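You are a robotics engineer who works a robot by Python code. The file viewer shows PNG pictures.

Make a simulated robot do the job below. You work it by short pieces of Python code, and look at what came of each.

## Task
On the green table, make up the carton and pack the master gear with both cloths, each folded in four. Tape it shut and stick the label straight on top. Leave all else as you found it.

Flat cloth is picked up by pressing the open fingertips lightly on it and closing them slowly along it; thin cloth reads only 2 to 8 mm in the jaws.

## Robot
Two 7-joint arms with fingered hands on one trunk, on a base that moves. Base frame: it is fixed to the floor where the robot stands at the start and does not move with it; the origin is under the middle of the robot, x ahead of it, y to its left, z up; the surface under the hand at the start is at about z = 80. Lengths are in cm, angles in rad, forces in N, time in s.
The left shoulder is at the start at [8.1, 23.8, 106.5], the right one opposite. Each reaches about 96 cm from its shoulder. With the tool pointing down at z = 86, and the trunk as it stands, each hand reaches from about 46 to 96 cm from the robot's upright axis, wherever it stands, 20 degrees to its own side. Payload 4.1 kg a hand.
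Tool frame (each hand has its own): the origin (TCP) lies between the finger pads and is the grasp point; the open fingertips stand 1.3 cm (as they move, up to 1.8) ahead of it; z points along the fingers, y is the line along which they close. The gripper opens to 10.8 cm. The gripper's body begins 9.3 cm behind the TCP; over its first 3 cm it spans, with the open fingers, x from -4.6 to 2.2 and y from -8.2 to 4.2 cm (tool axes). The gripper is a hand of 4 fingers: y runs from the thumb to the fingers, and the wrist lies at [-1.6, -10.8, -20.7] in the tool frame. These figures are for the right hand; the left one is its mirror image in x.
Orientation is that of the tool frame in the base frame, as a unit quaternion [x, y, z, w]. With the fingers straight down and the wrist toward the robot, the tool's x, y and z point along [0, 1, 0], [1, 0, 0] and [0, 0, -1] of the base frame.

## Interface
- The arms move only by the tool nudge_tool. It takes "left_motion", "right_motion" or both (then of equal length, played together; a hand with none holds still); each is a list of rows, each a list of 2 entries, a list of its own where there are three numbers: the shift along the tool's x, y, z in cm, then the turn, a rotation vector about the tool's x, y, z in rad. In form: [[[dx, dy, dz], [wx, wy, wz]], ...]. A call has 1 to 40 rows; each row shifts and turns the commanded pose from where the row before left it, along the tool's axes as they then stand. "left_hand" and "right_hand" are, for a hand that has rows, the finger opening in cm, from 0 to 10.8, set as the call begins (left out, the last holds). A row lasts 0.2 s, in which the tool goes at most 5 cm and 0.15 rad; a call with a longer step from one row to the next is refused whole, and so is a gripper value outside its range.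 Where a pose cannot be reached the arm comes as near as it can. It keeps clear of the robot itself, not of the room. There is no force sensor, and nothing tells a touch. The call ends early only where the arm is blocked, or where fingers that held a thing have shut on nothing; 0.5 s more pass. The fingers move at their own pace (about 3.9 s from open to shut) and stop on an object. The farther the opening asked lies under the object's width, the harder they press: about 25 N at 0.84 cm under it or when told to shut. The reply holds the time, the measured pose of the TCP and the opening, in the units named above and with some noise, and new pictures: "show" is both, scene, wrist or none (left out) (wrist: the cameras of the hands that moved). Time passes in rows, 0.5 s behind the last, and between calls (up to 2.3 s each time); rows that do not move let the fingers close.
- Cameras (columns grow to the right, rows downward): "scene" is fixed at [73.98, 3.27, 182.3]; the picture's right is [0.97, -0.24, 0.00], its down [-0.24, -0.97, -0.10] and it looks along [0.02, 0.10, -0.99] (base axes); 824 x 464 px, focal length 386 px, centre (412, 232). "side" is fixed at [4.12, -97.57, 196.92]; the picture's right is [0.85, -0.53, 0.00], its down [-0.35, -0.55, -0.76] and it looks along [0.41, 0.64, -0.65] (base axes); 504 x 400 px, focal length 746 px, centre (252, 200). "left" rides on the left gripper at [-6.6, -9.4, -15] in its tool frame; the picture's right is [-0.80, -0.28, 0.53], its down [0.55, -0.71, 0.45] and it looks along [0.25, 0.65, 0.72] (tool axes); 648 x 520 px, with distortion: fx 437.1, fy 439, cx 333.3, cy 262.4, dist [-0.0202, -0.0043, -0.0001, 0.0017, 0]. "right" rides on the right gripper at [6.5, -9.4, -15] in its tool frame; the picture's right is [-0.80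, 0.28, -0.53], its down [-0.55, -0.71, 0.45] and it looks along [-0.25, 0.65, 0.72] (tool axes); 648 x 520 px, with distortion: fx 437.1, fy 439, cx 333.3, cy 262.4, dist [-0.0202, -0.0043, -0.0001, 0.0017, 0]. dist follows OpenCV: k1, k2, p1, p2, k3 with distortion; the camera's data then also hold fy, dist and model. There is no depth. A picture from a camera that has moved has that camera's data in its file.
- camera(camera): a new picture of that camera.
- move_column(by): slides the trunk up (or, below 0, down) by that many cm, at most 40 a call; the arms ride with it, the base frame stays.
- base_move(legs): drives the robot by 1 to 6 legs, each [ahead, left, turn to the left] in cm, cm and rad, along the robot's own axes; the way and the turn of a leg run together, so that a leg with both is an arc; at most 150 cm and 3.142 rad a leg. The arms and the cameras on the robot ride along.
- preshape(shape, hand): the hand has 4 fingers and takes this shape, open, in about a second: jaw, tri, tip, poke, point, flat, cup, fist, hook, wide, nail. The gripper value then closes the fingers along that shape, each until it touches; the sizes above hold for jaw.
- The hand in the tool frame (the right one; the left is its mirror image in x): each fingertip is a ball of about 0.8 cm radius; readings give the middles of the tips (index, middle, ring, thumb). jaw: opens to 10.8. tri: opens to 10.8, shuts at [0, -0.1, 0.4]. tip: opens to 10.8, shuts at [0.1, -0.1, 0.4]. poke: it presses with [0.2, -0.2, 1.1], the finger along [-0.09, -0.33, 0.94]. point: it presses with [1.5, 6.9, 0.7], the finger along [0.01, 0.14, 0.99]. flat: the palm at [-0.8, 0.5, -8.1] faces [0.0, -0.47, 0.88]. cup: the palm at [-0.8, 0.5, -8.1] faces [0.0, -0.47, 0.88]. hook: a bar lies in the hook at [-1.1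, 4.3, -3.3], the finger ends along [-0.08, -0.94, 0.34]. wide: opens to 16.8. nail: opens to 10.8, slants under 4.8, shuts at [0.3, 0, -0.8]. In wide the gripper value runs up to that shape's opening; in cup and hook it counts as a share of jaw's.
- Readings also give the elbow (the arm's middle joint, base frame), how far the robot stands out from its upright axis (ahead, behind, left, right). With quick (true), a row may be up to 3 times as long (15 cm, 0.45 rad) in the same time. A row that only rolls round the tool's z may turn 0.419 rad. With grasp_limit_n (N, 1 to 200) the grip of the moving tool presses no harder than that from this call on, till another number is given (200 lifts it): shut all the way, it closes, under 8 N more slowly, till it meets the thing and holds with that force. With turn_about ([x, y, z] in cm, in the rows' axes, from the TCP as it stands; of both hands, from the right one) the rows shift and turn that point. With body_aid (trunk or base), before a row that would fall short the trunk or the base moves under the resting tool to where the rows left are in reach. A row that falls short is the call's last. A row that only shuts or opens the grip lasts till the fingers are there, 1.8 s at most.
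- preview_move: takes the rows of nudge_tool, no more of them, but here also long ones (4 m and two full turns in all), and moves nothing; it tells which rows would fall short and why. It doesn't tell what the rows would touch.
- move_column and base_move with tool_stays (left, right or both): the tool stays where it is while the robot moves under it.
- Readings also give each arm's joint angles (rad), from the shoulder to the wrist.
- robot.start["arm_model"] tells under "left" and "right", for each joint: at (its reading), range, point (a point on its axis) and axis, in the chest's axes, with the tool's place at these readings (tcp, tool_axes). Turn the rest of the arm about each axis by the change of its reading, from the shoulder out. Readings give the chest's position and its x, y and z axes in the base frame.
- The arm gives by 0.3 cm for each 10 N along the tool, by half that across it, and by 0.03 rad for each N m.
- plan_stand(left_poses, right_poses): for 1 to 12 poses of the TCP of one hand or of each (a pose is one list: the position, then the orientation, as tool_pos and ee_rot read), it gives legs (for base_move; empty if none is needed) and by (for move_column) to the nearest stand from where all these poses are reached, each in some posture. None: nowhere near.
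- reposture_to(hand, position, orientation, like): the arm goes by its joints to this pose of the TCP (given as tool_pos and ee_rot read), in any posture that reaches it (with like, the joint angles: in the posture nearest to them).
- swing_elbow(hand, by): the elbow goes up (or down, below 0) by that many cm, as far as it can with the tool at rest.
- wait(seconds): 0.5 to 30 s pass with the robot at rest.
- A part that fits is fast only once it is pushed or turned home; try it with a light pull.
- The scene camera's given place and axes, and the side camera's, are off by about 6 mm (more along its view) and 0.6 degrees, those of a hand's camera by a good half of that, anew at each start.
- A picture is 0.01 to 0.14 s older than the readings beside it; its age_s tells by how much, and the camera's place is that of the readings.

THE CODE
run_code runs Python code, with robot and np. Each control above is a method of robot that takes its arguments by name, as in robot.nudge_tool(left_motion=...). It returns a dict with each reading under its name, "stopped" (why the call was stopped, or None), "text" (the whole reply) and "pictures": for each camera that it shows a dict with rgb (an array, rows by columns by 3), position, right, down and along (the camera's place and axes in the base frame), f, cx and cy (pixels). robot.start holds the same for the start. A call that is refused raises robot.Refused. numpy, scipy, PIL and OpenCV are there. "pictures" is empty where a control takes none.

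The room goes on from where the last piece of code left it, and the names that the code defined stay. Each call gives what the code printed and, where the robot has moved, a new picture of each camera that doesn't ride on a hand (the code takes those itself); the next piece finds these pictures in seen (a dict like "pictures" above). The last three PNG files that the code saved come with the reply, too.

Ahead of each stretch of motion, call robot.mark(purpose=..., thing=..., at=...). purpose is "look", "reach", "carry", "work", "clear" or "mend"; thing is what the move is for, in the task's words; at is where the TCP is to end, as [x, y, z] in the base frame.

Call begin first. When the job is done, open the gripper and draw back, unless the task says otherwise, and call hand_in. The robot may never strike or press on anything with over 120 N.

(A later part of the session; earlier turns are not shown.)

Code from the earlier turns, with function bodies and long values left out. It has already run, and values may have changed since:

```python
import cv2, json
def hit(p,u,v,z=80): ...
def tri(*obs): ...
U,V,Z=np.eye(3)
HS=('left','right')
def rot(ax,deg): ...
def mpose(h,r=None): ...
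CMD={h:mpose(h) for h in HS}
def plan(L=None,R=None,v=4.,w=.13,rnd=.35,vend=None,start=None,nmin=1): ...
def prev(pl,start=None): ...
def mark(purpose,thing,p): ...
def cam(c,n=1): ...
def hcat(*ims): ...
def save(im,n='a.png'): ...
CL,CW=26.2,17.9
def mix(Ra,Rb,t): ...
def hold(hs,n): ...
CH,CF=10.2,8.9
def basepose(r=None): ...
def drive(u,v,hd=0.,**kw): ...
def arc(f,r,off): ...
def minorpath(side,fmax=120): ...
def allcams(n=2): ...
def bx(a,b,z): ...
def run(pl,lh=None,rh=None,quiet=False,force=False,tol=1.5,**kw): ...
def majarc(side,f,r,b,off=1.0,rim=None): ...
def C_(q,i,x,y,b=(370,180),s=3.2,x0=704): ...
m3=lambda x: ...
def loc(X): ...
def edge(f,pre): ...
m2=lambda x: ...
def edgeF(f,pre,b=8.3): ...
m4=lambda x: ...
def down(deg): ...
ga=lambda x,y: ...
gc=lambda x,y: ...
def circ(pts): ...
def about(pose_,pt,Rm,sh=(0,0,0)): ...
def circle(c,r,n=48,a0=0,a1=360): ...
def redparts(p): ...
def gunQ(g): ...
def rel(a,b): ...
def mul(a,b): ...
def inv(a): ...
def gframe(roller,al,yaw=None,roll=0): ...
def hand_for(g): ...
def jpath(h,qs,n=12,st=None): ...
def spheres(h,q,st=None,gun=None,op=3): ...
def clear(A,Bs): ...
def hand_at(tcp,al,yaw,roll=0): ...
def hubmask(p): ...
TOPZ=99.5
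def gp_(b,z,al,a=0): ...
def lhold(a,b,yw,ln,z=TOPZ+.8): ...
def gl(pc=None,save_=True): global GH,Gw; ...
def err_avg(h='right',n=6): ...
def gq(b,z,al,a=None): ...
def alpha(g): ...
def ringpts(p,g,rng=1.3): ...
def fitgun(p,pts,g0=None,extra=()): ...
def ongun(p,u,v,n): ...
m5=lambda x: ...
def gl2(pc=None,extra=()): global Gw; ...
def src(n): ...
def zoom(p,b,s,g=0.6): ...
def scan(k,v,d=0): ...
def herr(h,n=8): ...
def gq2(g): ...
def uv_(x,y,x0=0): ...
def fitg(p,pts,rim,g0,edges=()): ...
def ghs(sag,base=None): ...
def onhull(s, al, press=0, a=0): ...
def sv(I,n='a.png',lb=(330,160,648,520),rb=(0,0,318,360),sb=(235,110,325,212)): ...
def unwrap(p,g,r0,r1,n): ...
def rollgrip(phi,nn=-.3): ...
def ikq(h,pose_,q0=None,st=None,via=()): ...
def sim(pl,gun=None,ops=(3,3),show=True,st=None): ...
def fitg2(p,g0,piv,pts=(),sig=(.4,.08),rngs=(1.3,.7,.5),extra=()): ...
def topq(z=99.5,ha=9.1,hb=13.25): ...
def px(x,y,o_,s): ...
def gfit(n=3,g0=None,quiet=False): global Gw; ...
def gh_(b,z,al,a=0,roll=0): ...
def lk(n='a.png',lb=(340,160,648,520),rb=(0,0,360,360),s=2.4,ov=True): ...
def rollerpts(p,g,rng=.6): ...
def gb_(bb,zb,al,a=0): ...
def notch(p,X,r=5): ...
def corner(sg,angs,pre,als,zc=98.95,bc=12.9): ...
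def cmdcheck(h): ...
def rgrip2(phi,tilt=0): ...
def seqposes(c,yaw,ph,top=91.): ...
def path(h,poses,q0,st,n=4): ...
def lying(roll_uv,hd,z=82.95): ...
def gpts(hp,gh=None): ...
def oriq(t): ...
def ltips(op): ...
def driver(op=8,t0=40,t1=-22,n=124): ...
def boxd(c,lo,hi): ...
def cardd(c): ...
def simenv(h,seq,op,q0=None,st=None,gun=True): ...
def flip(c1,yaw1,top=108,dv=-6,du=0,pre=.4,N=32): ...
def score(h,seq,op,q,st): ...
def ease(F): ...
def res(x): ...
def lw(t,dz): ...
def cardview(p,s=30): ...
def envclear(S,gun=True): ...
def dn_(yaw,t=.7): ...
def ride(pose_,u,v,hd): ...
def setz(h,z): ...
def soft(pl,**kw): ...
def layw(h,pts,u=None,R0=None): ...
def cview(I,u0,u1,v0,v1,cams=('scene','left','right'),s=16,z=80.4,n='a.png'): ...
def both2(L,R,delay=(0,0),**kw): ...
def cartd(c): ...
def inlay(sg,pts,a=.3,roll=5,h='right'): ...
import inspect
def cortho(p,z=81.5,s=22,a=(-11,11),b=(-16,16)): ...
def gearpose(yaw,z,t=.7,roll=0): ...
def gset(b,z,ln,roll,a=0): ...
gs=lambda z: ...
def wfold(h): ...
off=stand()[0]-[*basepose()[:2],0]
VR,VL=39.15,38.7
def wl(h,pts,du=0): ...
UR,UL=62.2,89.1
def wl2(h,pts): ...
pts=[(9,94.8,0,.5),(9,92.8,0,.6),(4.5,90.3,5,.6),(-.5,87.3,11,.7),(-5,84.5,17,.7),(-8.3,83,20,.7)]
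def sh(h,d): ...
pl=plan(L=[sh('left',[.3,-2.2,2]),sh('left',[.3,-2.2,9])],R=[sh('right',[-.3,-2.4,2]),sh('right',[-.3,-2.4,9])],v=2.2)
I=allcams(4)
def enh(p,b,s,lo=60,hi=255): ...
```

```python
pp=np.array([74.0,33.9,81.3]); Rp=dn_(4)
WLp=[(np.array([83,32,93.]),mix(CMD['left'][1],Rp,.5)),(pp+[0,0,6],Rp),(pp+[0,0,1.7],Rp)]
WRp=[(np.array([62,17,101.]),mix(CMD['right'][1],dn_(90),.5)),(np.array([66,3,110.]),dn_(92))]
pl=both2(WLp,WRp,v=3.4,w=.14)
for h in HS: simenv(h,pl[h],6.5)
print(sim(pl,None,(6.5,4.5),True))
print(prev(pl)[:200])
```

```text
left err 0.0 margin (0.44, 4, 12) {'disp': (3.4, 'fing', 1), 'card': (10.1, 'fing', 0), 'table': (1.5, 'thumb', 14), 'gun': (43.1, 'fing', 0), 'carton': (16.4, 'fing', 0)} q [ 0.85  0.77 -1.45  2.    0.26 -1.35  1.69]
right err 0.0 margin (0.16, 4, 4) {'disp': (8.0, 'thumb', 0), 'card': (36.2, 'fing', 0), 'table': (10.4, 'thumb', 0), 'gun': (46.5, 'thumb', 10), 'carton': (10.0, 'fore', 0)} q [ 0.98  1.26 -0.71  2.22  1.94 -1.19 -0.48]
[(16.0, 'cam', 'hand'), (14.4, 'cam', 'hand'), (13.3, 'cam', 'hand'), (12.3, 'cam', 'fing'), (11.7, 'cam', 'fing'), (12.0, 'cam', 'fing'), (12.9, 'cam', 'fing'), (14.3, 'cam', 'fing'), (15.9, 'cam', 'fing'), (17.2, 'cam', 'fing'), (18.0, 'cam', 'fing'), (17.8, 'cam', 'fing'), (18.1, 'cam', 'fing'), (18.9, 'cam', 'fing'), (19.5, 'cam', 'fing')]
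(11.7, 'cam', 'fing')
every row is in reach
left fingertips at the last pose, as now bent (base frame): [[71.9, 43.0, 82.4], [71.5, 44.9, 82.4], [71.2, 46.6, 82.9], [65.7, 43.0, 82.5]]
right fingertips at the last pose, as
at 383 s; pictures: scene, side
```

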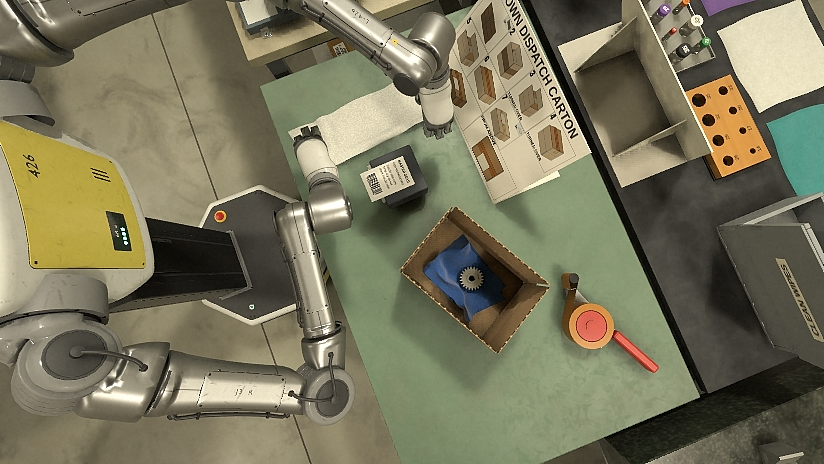

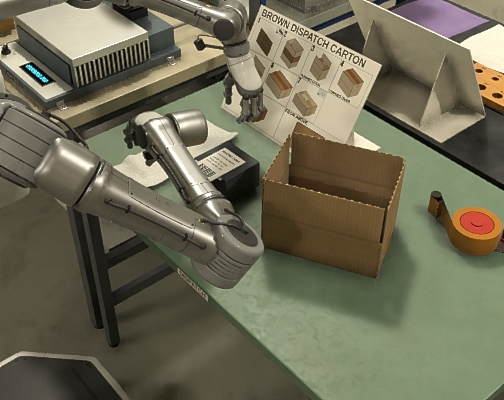

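```python
WRp=[(np.array([64,19,101.]),mix(CMD['right'][1],dn_(90),.5)),(np.array([67.5,3,110.]),dn_(92))]
pl=both2(WLp,WRp,v=3.4,w=.14)
simenv('right',pl['right'],4.5)
mark('reach','white cloth',pp)
r=run(pl,lh=6.5)
e0=mpose('left')[0]-CMD['left'][0]
I=allcams(2); save(hcat(I['left']['rgb'],I['right']['rgb']),'a.png'); cview(I,52,98,22,50,cams=('scene','left','side'),s=16,z=80.6,n='b.png')
```

```text
right err 0.0 margin (0.23, 4, 3) {'disp': (8.0, 'thumb', 0), 'card': (35.8, 'fing', 0), 'table': (10.9, 'thumb', 0), 'gun': (45.9, 'thumb', 10), 'carton': (9.9, 'fore', 0)} q [ 1.    1.23 -0.72  2.17  1.94 -1.21 -0.5 ]
t 386.8 rows 15
left pos [73.92 33.92 82.81] err [-0.08  0.02 -0.19] [0.    0.005 0.003] open 6.24 q [ 1.15  0.8  -1.82  2.02  0.32 -1.24  2.  ] elb [ 57.  65. 118.]
    tips [[-0.87, 3.99, 0.5], [1.0, 3.91, 0.45], [2.83, 4.05, 0.04], [0.44, -4.01, 0.29]]
right pos [ 67.46   3.03 109.92] err [-0.04  0.03 -0.08] [ 0.004 -0.001 -0.001] open 4.34 q [ 0.99  1.24 -0.71  2.18  1.94 -1.2  -0.5 ] elb [ 47. -33. 125.]
    tips [[0.94, 3.03, 0.5], [-1.03, 3.02, 0.4], [-2.75, 3.0, 0.03], [-0.29, -3.05, 0.3]]
at 387 s; pictures: scene, side, a.png, b.png
```

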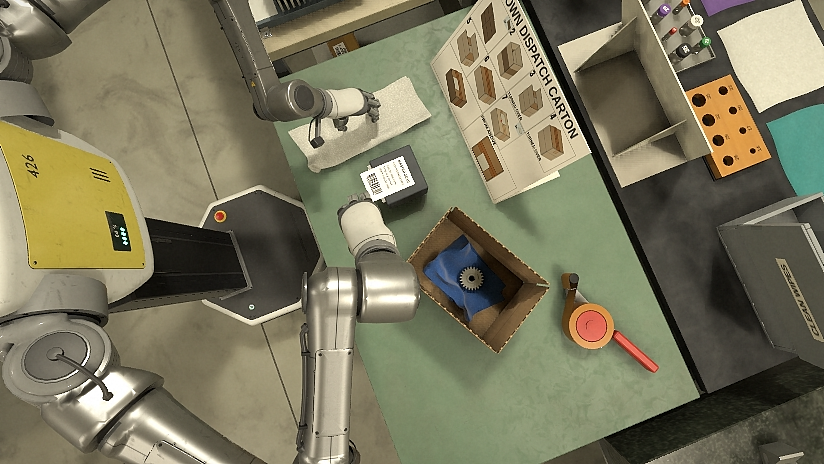

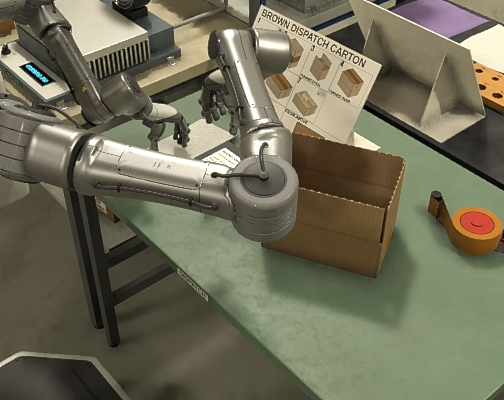

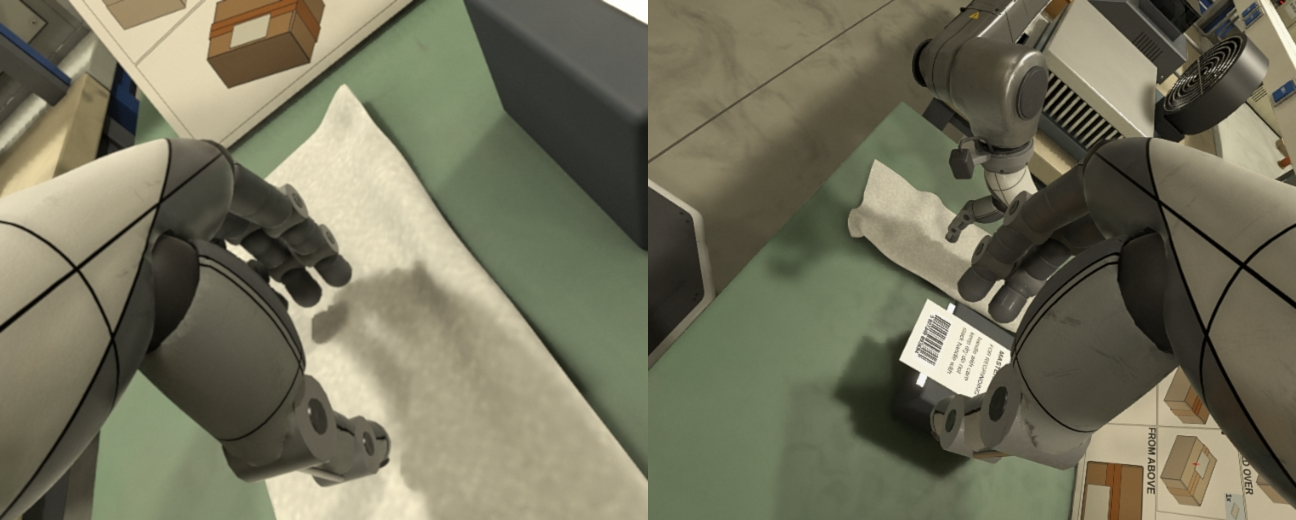

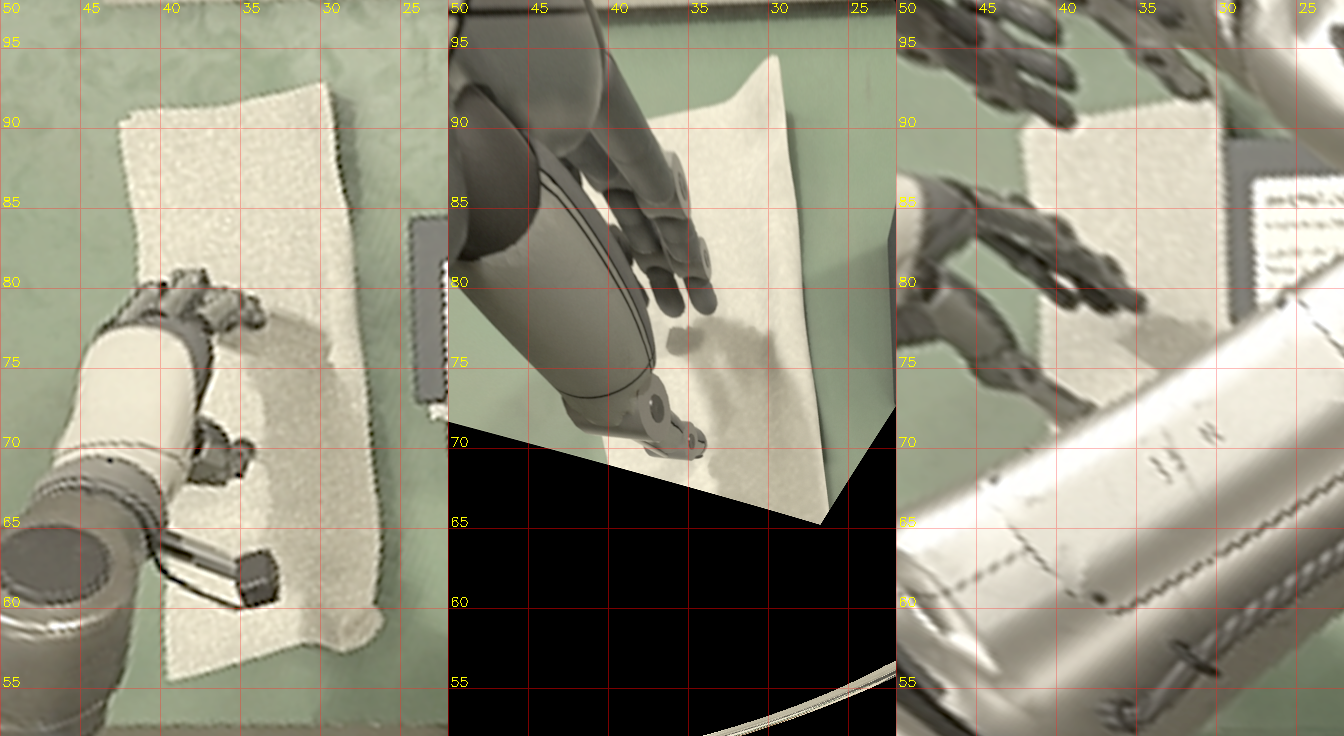

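```python
pp=np.array([74.1,33.8,81.28])
r=run(plan(L=[(pp,Rp)],v=.6)); print((mpose('left')[0]-CMD['left'][0]-e0).round(2))
mark('work','white cloth',pp+[0,0,25])
r=soft(hold(['left'],14),lh=0,grasp_limit_n=12)
J=cam('left',1)
r=run(plan(L=[(pp+[0,0,7],Rp)],v=1.4))
I=allcams(1); save(hcat(J['rgb'],I['left']['rgb'],zoom(I['right'],(170,120,400,330),2.5,1)))
```

```text
t 388.3 rows 5
left pos [74.04 33.8  81.34] err [-0.06  0.    0.06] [0.    0.002 0.003] open 6.36 q [ 1.12  0.78 -1.82  1.98  0.29 -1.22  2.  ] elb [ 56.  65. 117.]
    tips [[-0.87, 3.99, 0.5], [0.95, 3.96, 0.41], [2.83, 4.05, 0.04], [0.44, -4.01, 0.29]]
[ 0.03 -0.02  0.25]
t 394.4 rows 14
left pos [74.   33.77 81.4 ] err [-0.1  -0.03  0.12] [-0.001  0.007  0.001] open 0.0 q [ 1.13  0.78 -1.82  1.98  0.3  -1.22  2.  ] elb [ 56.  65. 117.]
    tips [[-0.9, 0.19, 0.33], [0.95, 0.36, 0.35], [2.75, 0.06, 0.0], [0.08, -1.39, 0.25]]
t 396.3 rows 7
left pos [74.05 33.85 88.14] err [-0.05  0.05 -0.14] [0.    0.005 0.003] open 0.0 q [ 1.23  0.86 -1.78  2.12  0.41 -1.29  1.97] elb [ 57.  66. 121.]
    tips [[-0.9, 0.19, 0.33], [0.95, 0.36, 0.35], [2.75, 0.06, 0.0], [0.08, -1.39, 0.25]]
at 396 s; pictures: scene, side, a.png
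```

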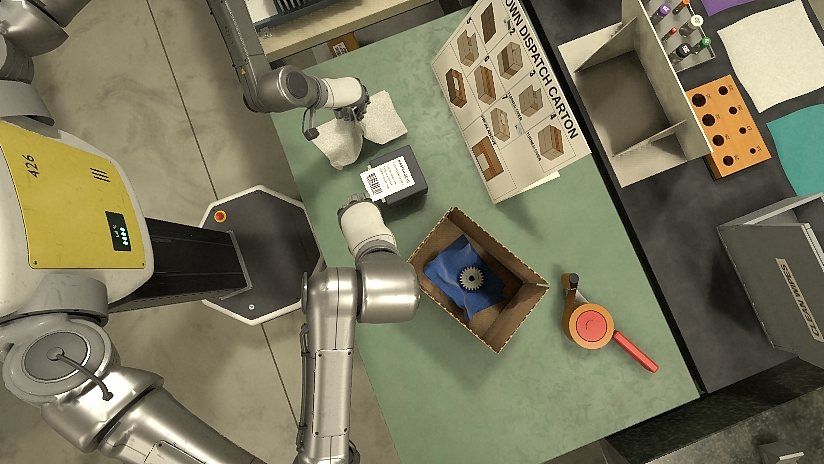

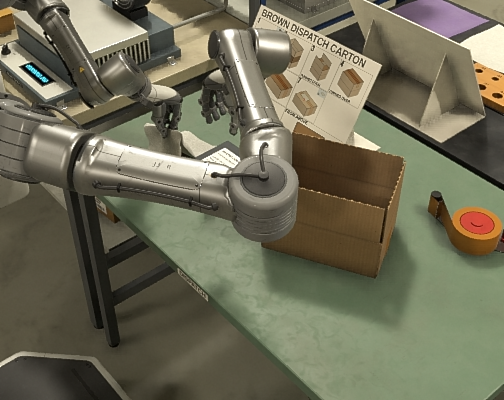

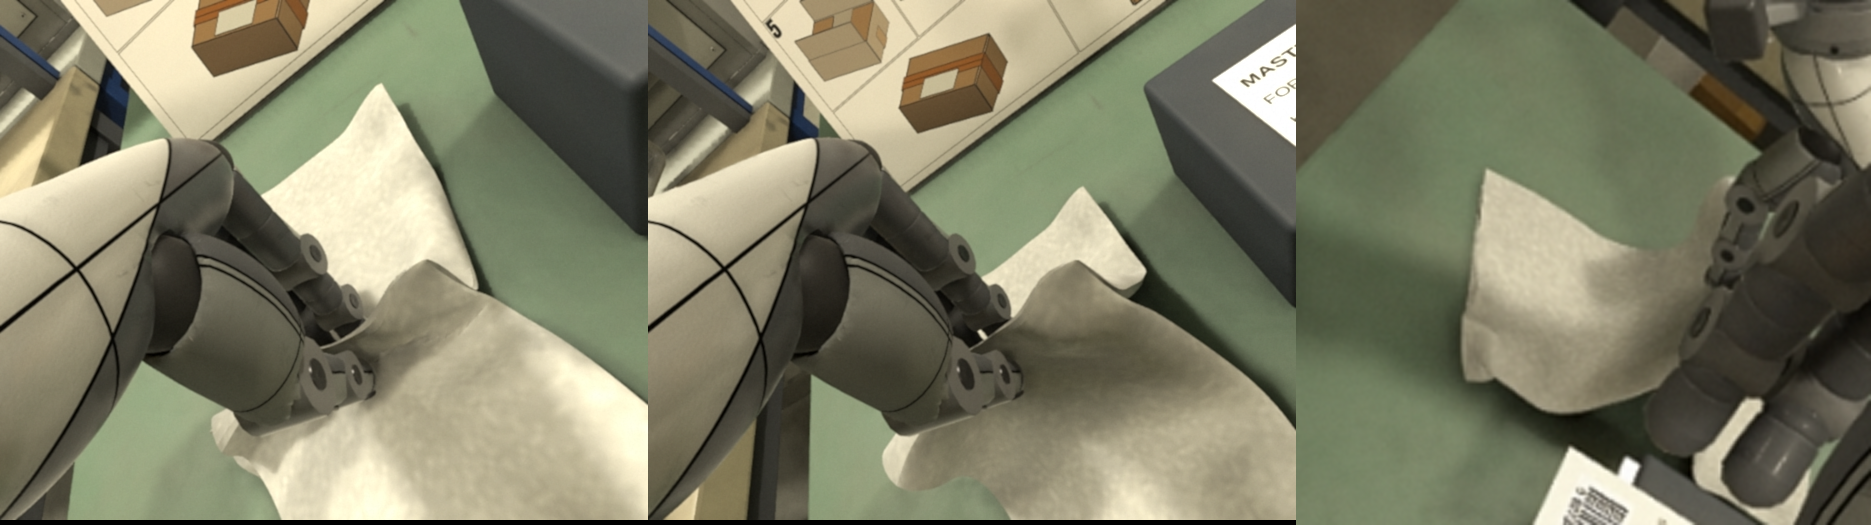

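```python
r=run(plan(L=[(pp+[0,0,17],Rp),(pp+[2,0,26],dn_(-20))],v=2.4))
I=allcams(2); save(hcat(I['left']['rgb'],zoom(I['right'],(120,0,440,330),2.2,1)),'a.png'); save(hcat(zoom(I['scene'],(280,20,460,200),4,1),zoom(I['side'],(100,30,280,210),4,1)),'b.png')
```

```text
t 399.5 rows 10
left pos [ 76.08  33.86 107.09] err [-0.02  0.06 -0.19] [-0.004  0.002  0.002] open 0.0 q [ 1.56  1.12 -1.65  2.27  0.84 -0.99  1.42] elb [ 53.  70. 136.]
    tips [[-0.9, 0.19, 0.33], [0.95, 0.36, 0.35], [2.75, 0.06, 0.0], [0.08, -1.39, 0.25]]
at 400 s; pictures: scene, side, a.png, b.png
```

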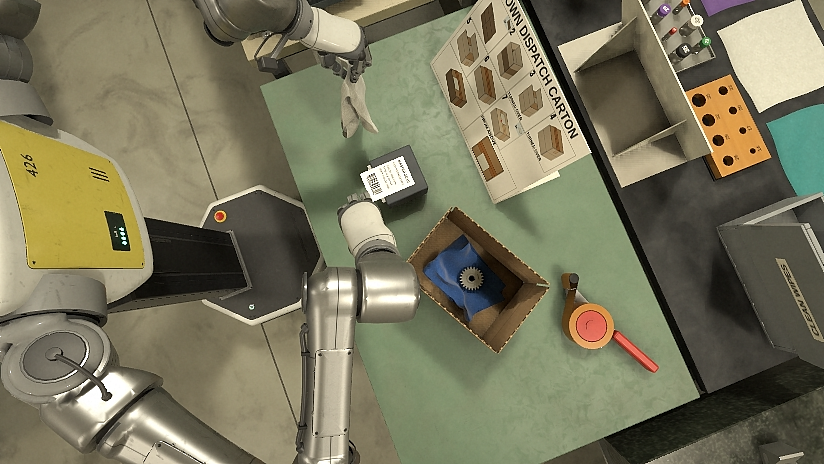

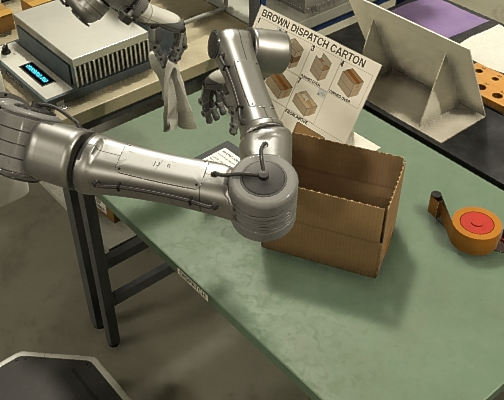

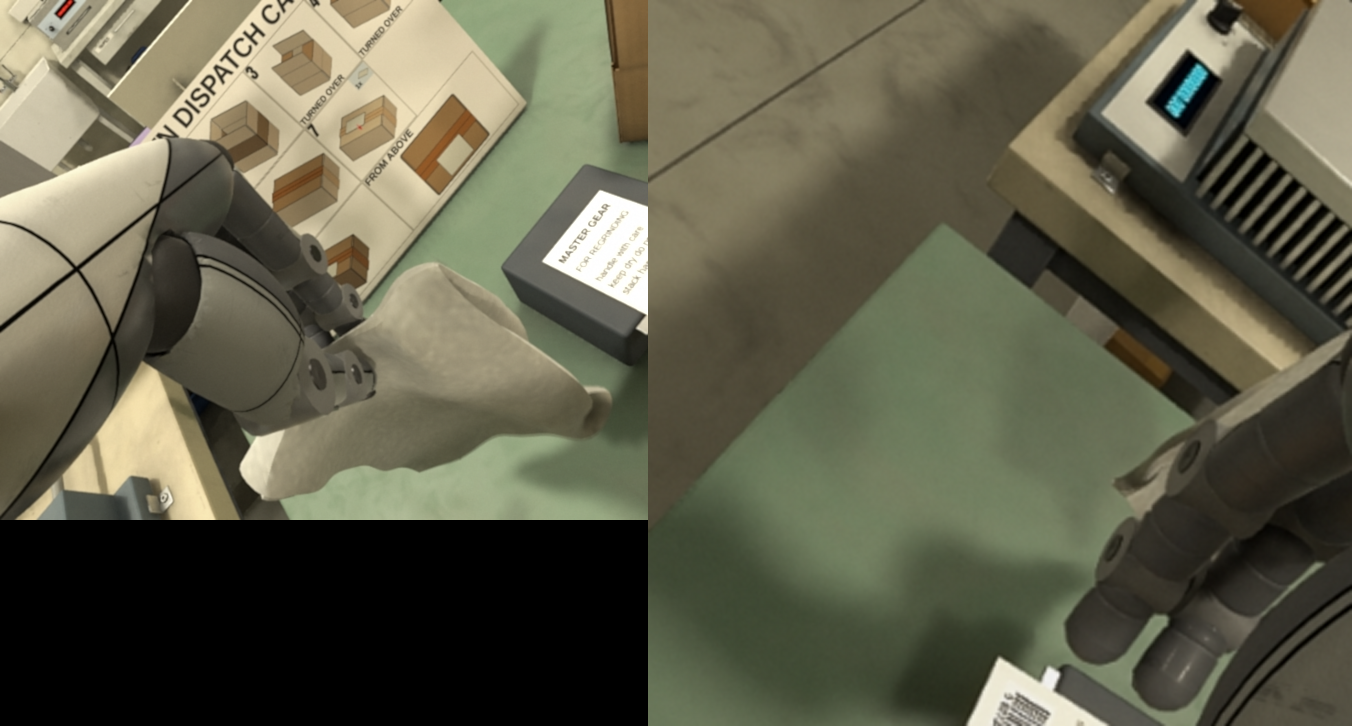

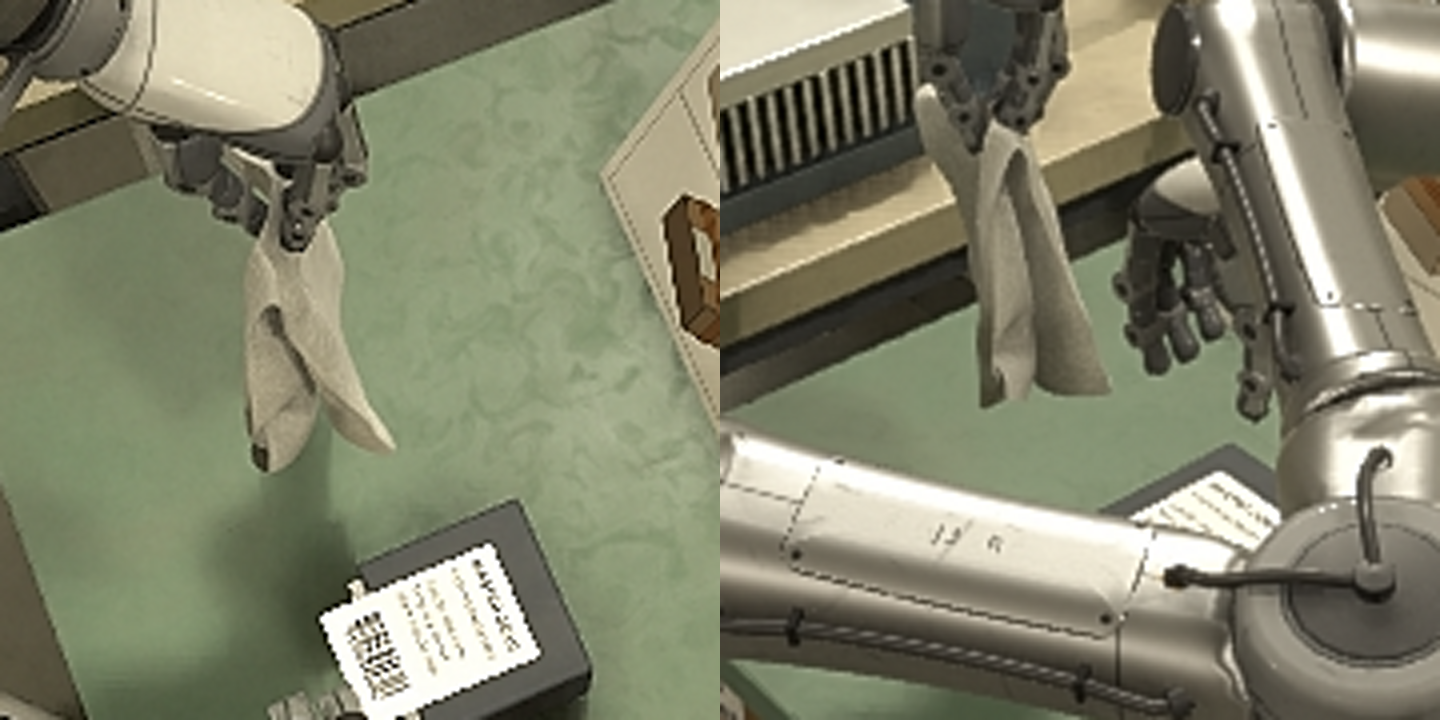

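```python
LAYW=[(-4,120,0),(-5,108,0),(-9.3,102.5,0),(-9,98.3,0),(-4,93.8,3),(1.5,89.3,7),(5.6,86.2,10)]
Ww=inlay(-1,LAYW,a=.3,roll=-5,h='left')
print([loc(p) for p,_ in Ww]); print([loc(p+R@[-6.6,-9.4,-15]) for p,R in Ww])
bu,bv=22.5,-13.; st=(np.array([bu,bv,0])+off,np.eye(3)); d=np.array([bu,bv,0])-[*basepose()[:2],0]
pre=(Ww[0][0]-d,Ww[0][1]); pl0=plan(L=[pre],v=3)
q=simenv('left',pl0['left'],0)
simenv('left',plan(L=Ww[1:],start={'left':Ww[0]})['left'],3.5,q0=q,st=st)
mark('carry','white cloth',Ww[-1][0])
r=run(pl0)
drive(bu,bv,0)
I=allcams(1); save(hcat(I['left']['rgb'],I['right']['rgb']),'a.png'); save(hcat(zoom(I['scene'],(380,180,560,360),4,1),zoom(I['side'],(220,30,420,230),4,1)),'b.png')
```

```text
[array([ -0.2 ,   3.4 , 120.05]), array([ -0.2 ,   4.4 , 108.05]), array([ -0.2 ,   8.7 , 102.55]), array([-0.2 ,  8.4 , 98.35]), array([-0.2 ,  3.4 , 93.82]), array([-0.2 , -2.1 , 89.28]), array([-0.2 , -6.2 , 86.15])]
[array([ -5.47,  12.99, 135.45]), array([ -5.47,  13.99, 123.45]), array([ -5.47,  18.29, 117.95]), array([ -5.47,  17.99, 113.75]), array([ -5.47,  12.17, 109.7 ]), array([ -5.47,   5.54, 105.73]), array([ -5.47,   0.57, 102.98])]
left err 0.0 margin (0.27, 4, 0) {'disp': (21.3, 'fing', 0), 'card': (30.9, 'fing', 0), 'table': (27.0, 'fing', 0), 'gun': (60.4, 'fing', 7), 'carton': (28.9, 'fing', 4)} q [ 1.69  1.   -1.32  1.95  1.78 -0.89  0.28]
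left err 0.0 margin (0.42, 4, 5) {'disp': (16.5, 'thumb', 6), 'card': (19.7, 'fing', 8), 'table': (4.1, 'fing', 12), 'gun': (9.0, 'fing', 12), 'carton': (0.1, 'thumb', 6)} q [ 1.23  0.46 -1.44  1.44  1.31 -0.82  0.22]
t 402.5 rows 8
left pos [ 76.63  24.5  119.87] err [ 0.01  0.01 -0.18] [-0.     0.005  0.   ] open 0.0 q [ 1.81  1.02 -1.48  1.96  1.86 -0.78  0.25] elb [ 55.  65. 143.]
    tips [[-0.9, 0.19, 0.33], [0.95, 0.36, 0.35], [2.75, 0.06, 0.0], [0.08, -1.39, 0.25]]
base [ 22.752 -12.599  -0.007] None t 405.5
left pos [ 83.15 -10.46 119.87] err [ 0.01  0.01 -0.19] [-0.     0.005  0.001] open 0.0 q [ 1.81  1.02 -1.48  1.96  1.86 -0.78  0.26] elb [ 62.  30. 143.]
    tips [[-0.9, 0.19, 0.33], [0.95, 0.36, 0.35], [2.75, 0.06, 0.0], [0.08, -1.39, 0.25]]
right pos [ 73.87 -31.92 109.95] err [-0.04 -0.01 -0.06] [ 0.004 -0.001 -0.001] open 4.34 q [ 0.99  1.24 -0.71  2.18  1.94 -1.2  -0.5 ] elb [ 53. -68. 125.]
    tips [[0.94, 3.03, 0.5], [-1.03, 3.02, 0.4], [-2.75, 3.0, 0.03], [-0.29, -3.05, 0.3]]
at 406 s; pictures: scene, side, a.png, b.png
```

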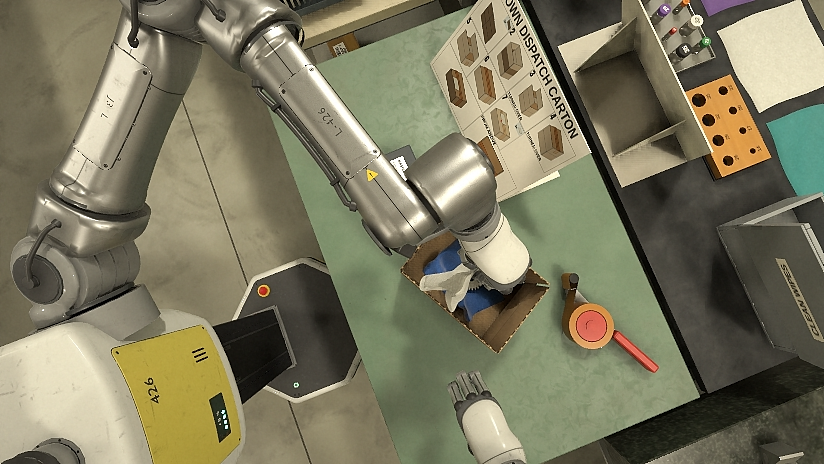

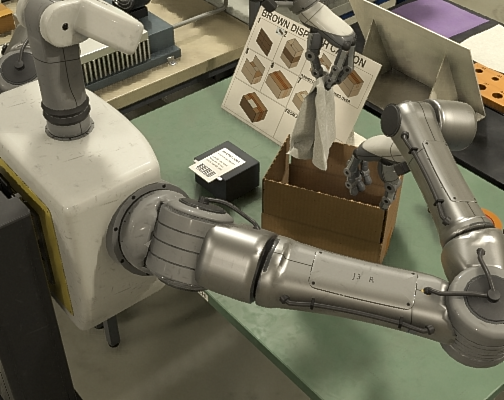

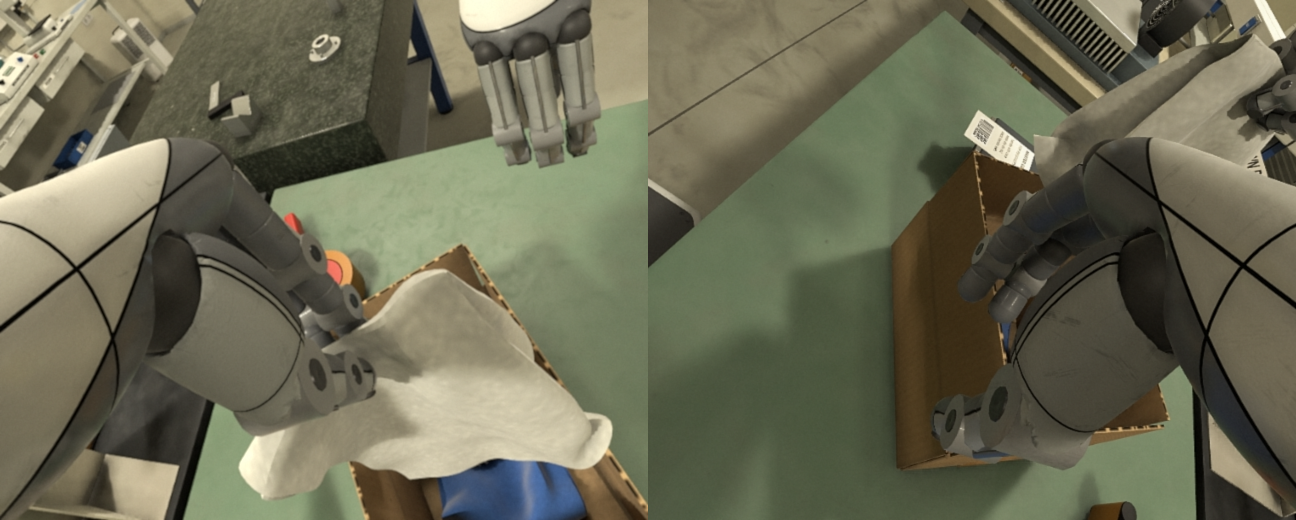

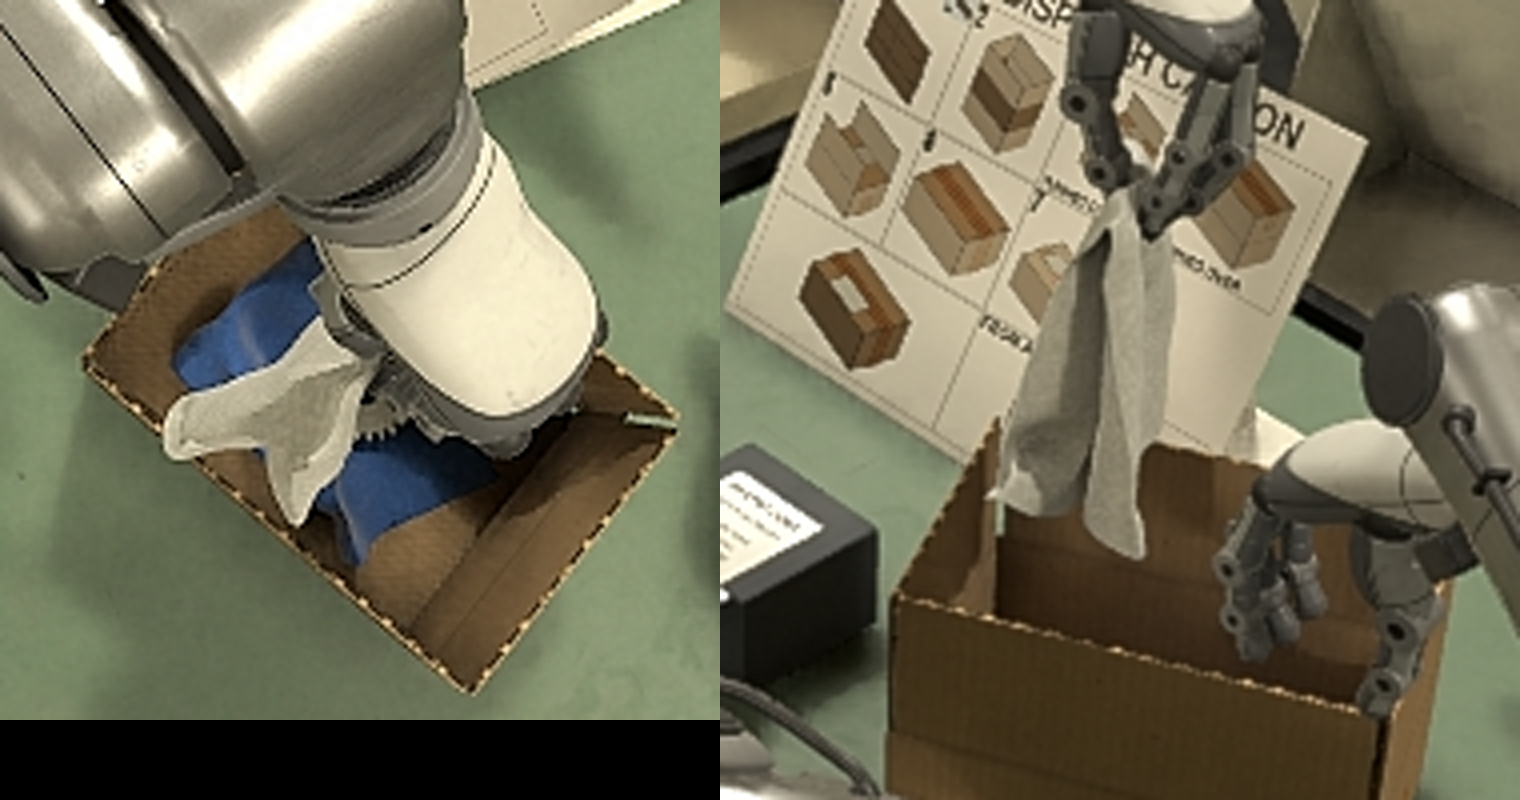

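```python
S_,D_,L_,R_=I['scene'],I['side'],I['left'],I['right']
f=lambda x0,y0,x,y:(x0+(x+.5)/4-.5,y0+(y+.5)/4-.5)
for nm,ob in {'nearL':[(S_,*f(380,180,168,455)),(D_,*f(220,30,272,497))],'nearR':[(S_,*f(380,180,298,523)),(D_,*f(220,30,423,556))],
   'nearL2':[(S_,*f(380,180,168,455)),(L_,610,430)],'nearR2':[(S_,*f(380,180,298,523)),(L_,530,345)],'nearR3':[(S_,*f(380,180,298,523)),(R_,387,137)]}.items():
    X,e=tri(*ob); print(nm,loc(X),e)
for x,y in[(242,467),(265,497),(420,471),(470,465),(440,270)]:
    print((x,y),[loc(hit(L_,x,y,z)).tolist() for z in(121,118,110,104)])
```

```text
nearL [ -9.65   7.12 107.76] [0.32, 0.32]
nearR [ -8.09  -0.13 105.05] [0.09, 0.09]
nearL2 [-9.94  6.39 99.26] [0.12, 0.12]
nearR2 [ -8.39  -0.76 100.77] [0.28, 0.28]
nearR3 [-10.03   2.14 110.27] [2.57, 2.57]
(242, 467) [[4.48, 6.41, 121.0], [6.56, 5.08, 118.0], [12.11, 1.53, 110.0], [16.28, -1.13, 104.0]]
(265, 497) [[3.7, 7.78, 121.0], [5.62, 6.74, 118.0], [10.73, 3.97, 110.0], [14.56, 1.88, 104.0]]
(420, 471) [[-1.91, 9.14, 121.0], [-1.17, 8.39, 118.0], [0.79, 6.37, 110.0], [2.27, 4.86, 104.0]]
(470, 465) [[-3.39, 9.57, 121.0], [-2.97, 8.91, 118.0], [-1.83, 7.14, 110.0], [-0.98, 5.81, 104.0]]
(440, 270) [[-5.56, 3.04, 121.0], [-5.59, 1.0, 118.0], [-5.67, -4.44, 110.0], [-5.73, -8.52, 104.0]]
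at 406 s; pictures: none, as the robot has not moved
```

```python
def il(b,z,ln,a): return inlay(-1,[(b,z,ln)],a=a,roll=-2,h='left')[0]
Ww=[il(-4,119,0,3.3),il(-4.5,112,0,3.2),il(-6.5,105,0,2.2),il(-9,101.5,0,1.7),il(-9,98.6,0,1.6),il(-4,94,3,1.4),il(1.5,89.3,7,1.3),il(5.4,85.8,10,1.2)]
simenv('left',plan(L=Ww)['left'],0)
r=run(plan(L=Ww[:5],v=2.6))
I=allcams(1); save(hcat(zoom(I['scene'],(380,190,560,370),4),zoom(I['left'],(0,0,648,520),1.3,.6)),'a.png')
```

```text
left err 0.0 margin (0.44, 4, 5) {'disp': (17.4, 'thumb', 6), 'card': (18.4, 'fing', 9), 'table': (4.1, 'fing', 12), 'gun': (9.5, 'fing', 12), 'carton': (1.2, 'hand', 12)} q [ 1.27  0.47 -1.51  1.45  1.28 -0.78  0.25]
t 410.3 rows 12
left pos [81.81 -4.97 98.48] err [-0.09  0.05 -0.14] [-0.     0.003 -0.001] open 0.0 q [ 1.46  1.03 -1.69  2.08  1.18 -0.52  0.48] elb [ 62.  34. 132.]
    tips [[-0.9, 0.19, 0.33], [0.95, 0.36, 0.35], [2.75, 0.06, 0.0], [0.08, -1.39, 0.25]]
at 411 s; pictures: scene, side, a.png
```

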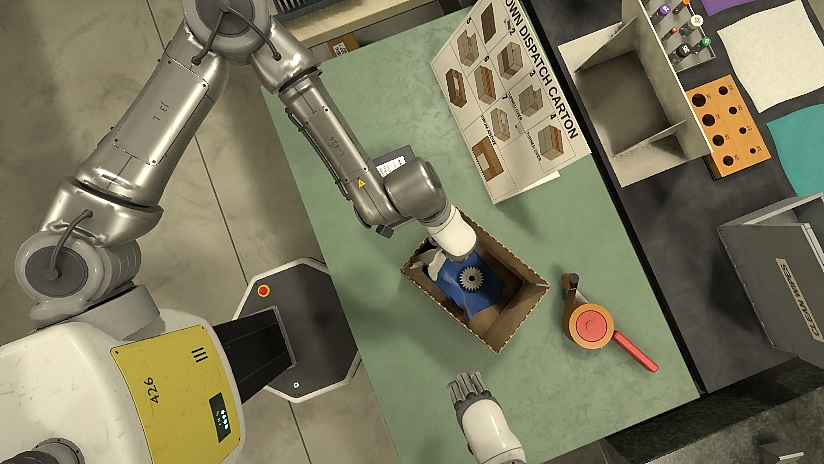

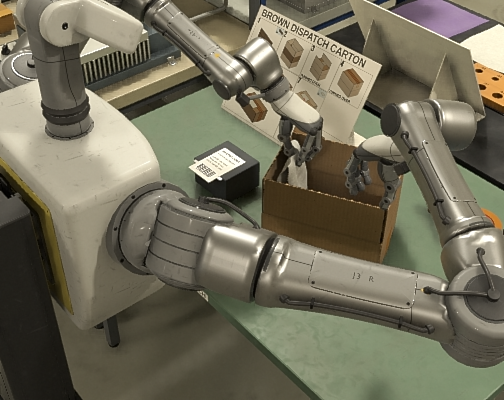

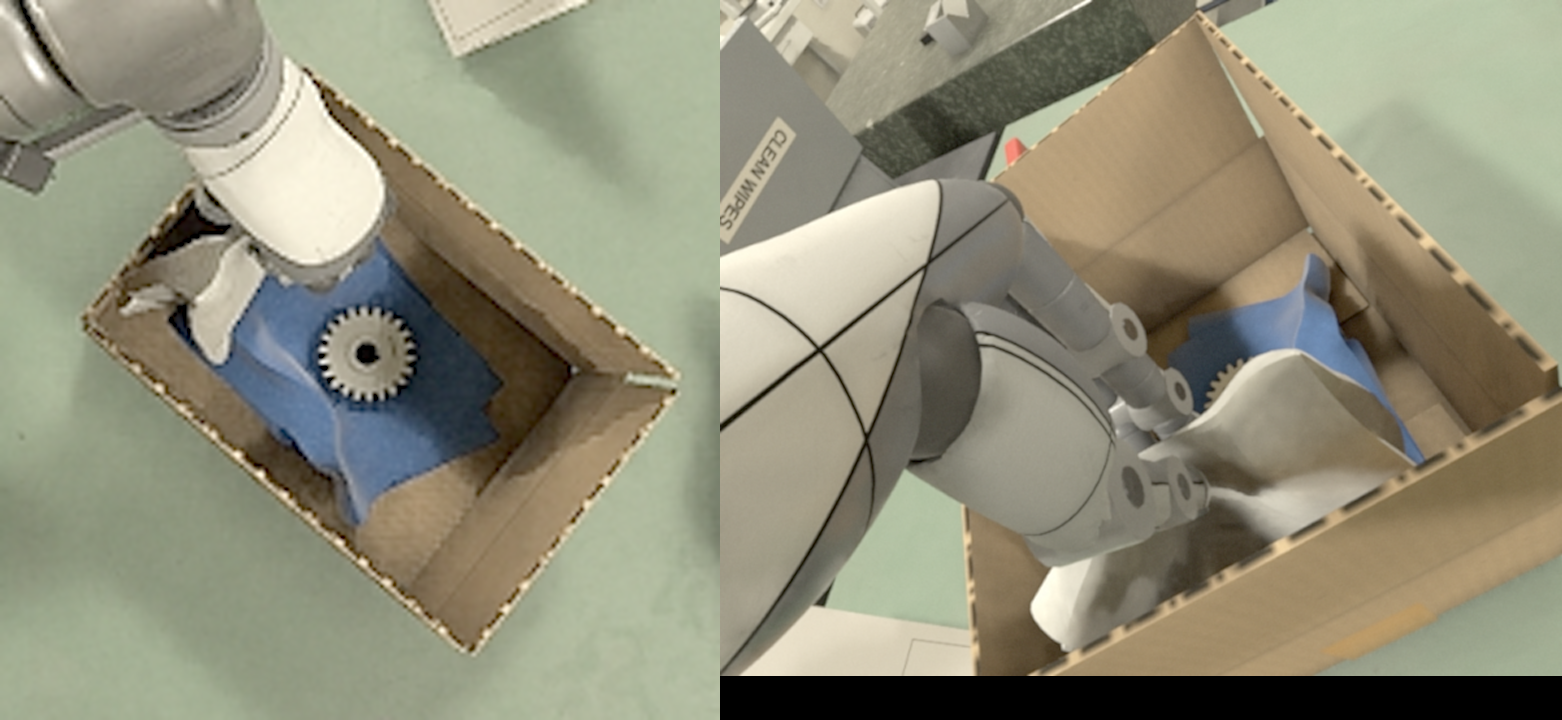

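```python
r=run(plan(L=[il(-7.5,96.5,1,1.5)]+Ww[5:],v=2.0))
I=allcams(1); save(hcat(zoom(I['scene'],(380,190,560,370),4),zoom(I['left'],(0,0,648,520),1.3,.8)),'a.png')
```

```text
t 413.6 rows 12
left pos [ 88.27 -17.92  85.51] err [-0.12 -0.04 -0.21] [-0.003  0.006  0.003] open 0.0 q [ 1.42  0.47 -1.74  1.47  1.38 -0.59  0.34] elb [ 69.  16. 123.]
    tips [[-0.9, 0.19, 0.33], [0.95, 0.36, 0.35], [2.75, 0.06, 0.0], [0.08, -1.39, 0.25]]
at 414 s; pictures: scene, side, a.png
```

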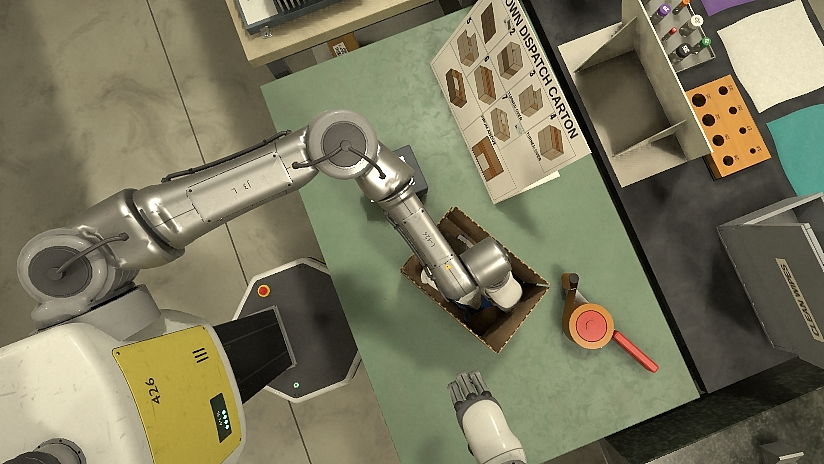

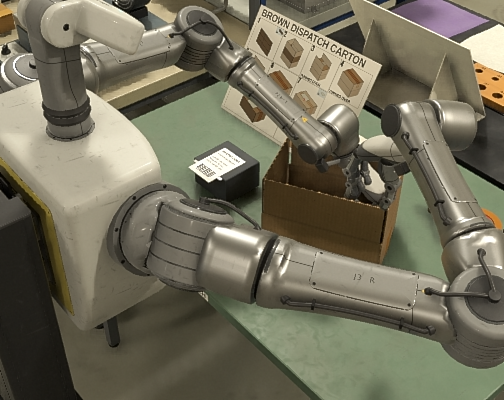

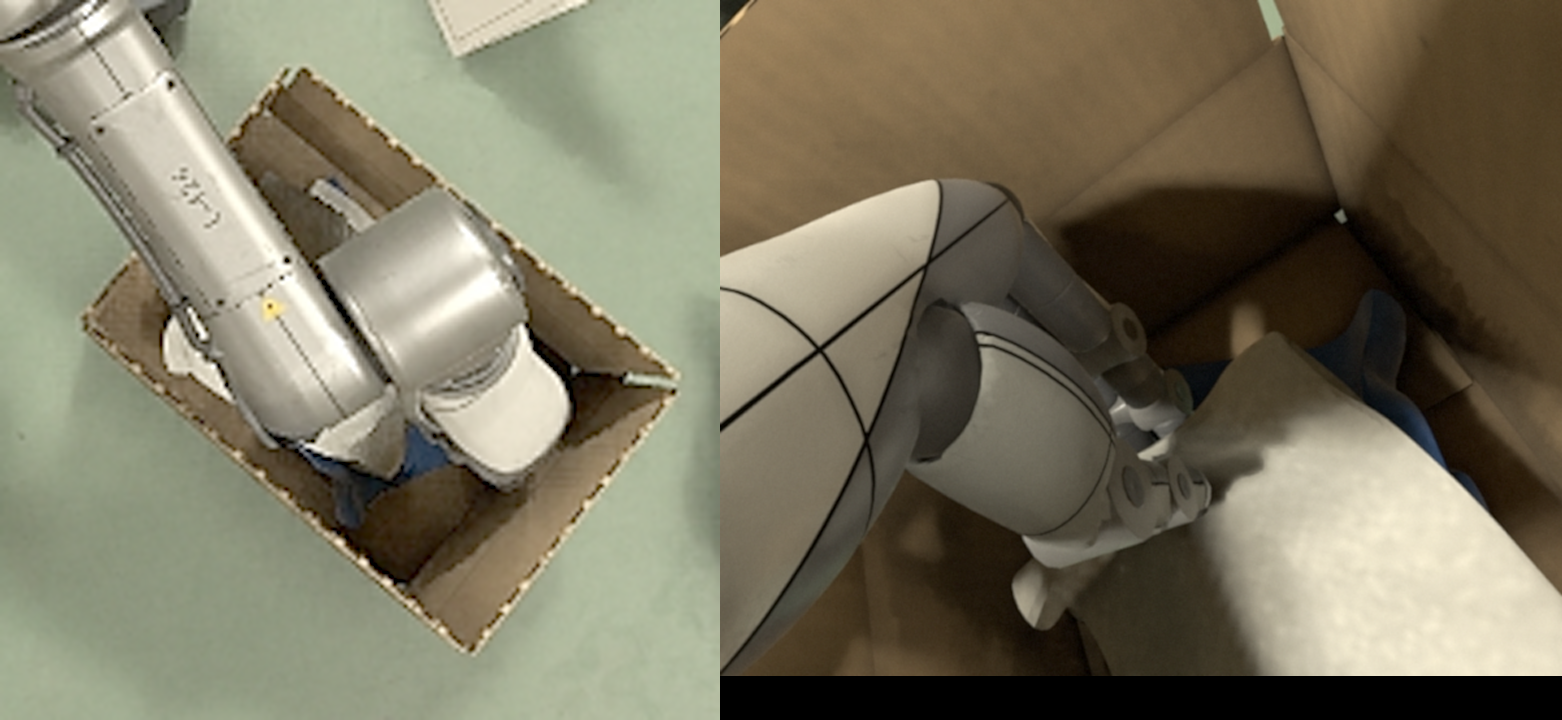

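```python
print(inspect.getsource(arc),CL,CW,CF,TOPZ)
DZ=-8.5
def low(W): return [(p+[0,0,DZ],R) for p,R in W]
ML,MR=low(minorpath('L')),low(minorpath('R'))
print([loc(p).tolist() for p,_ in ML])
mark('clear','white cloth',ML[0][0])
r=run(plan(L=[il(5.3,85.2,10,1.2)],nmin=6),lh=3.6,grasp_limit_n=200)
pl=plan(L=[il(5.0,92,8,1.2),il(1,103,3,.8)],v=2.8); simenv('left',pl['left'],3.6)
r=run(pl)
J=cam('left',1)
pl=both2([(bx(0,9,105),ML[0][1]),ML[0]],[(bx(-5,-21,106),mix(CMD['right'][1],MR[0][1],.7)),MR[0]],v=3.2)
for h in HS: simenv(h,pl[h],3)
print(sim(pl,None,(3,3),False))
save(zoom(J,(0,0,648,520),1.5,.8))
```

```text
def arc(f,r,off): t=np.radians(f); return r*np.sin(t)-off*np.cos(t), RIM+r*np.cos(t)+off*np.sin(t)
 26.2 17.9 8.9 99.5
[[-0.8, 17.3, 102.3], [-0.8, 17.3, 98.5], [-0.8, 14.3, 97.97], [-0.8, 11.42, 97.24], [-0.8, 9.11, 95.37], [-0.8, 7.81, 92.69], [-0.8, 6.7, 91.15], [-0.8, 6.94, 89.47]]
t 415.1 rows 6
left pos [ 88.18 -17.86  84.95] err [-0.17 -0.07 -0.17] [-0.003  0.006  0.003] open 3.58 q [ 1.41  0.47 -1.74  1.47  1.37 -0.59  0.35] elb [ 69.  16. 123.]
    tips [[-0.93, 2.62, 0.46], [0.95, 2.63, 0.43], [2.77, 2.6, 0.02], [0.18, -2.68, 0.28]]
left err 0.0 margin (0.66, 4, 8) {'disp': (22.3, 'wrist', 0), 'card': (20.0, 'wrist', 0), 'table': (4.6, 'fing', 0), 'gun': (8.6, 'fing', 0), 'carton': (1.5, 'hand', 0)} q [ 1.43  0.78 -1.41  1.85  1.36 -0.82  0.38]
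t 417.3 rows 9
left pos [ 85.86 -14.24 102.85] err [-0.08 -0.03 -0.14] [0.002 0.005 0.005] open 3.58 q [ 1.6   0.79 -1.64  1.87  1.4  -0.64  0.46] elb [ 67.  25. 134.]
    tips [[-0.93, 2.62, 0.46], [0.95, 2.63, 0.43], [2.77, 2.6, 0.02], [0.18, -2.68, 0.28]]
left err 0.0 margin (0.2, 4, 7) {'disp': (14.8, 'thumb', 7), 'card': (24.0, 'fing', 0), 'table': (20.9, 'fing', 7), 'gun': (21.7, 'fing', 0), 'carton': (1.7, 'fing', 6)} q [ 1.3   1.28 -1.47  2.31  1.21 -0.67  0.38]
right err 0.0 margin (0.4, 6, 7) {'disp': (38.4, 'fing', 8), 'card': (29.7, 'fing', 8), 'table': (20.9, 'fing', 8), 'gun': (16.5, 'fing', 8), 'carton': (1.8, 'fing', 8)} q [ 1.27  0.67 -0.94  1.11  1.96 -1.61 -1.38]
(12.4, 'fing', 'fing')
at 417 s; pictures: scene, side, a.png
```

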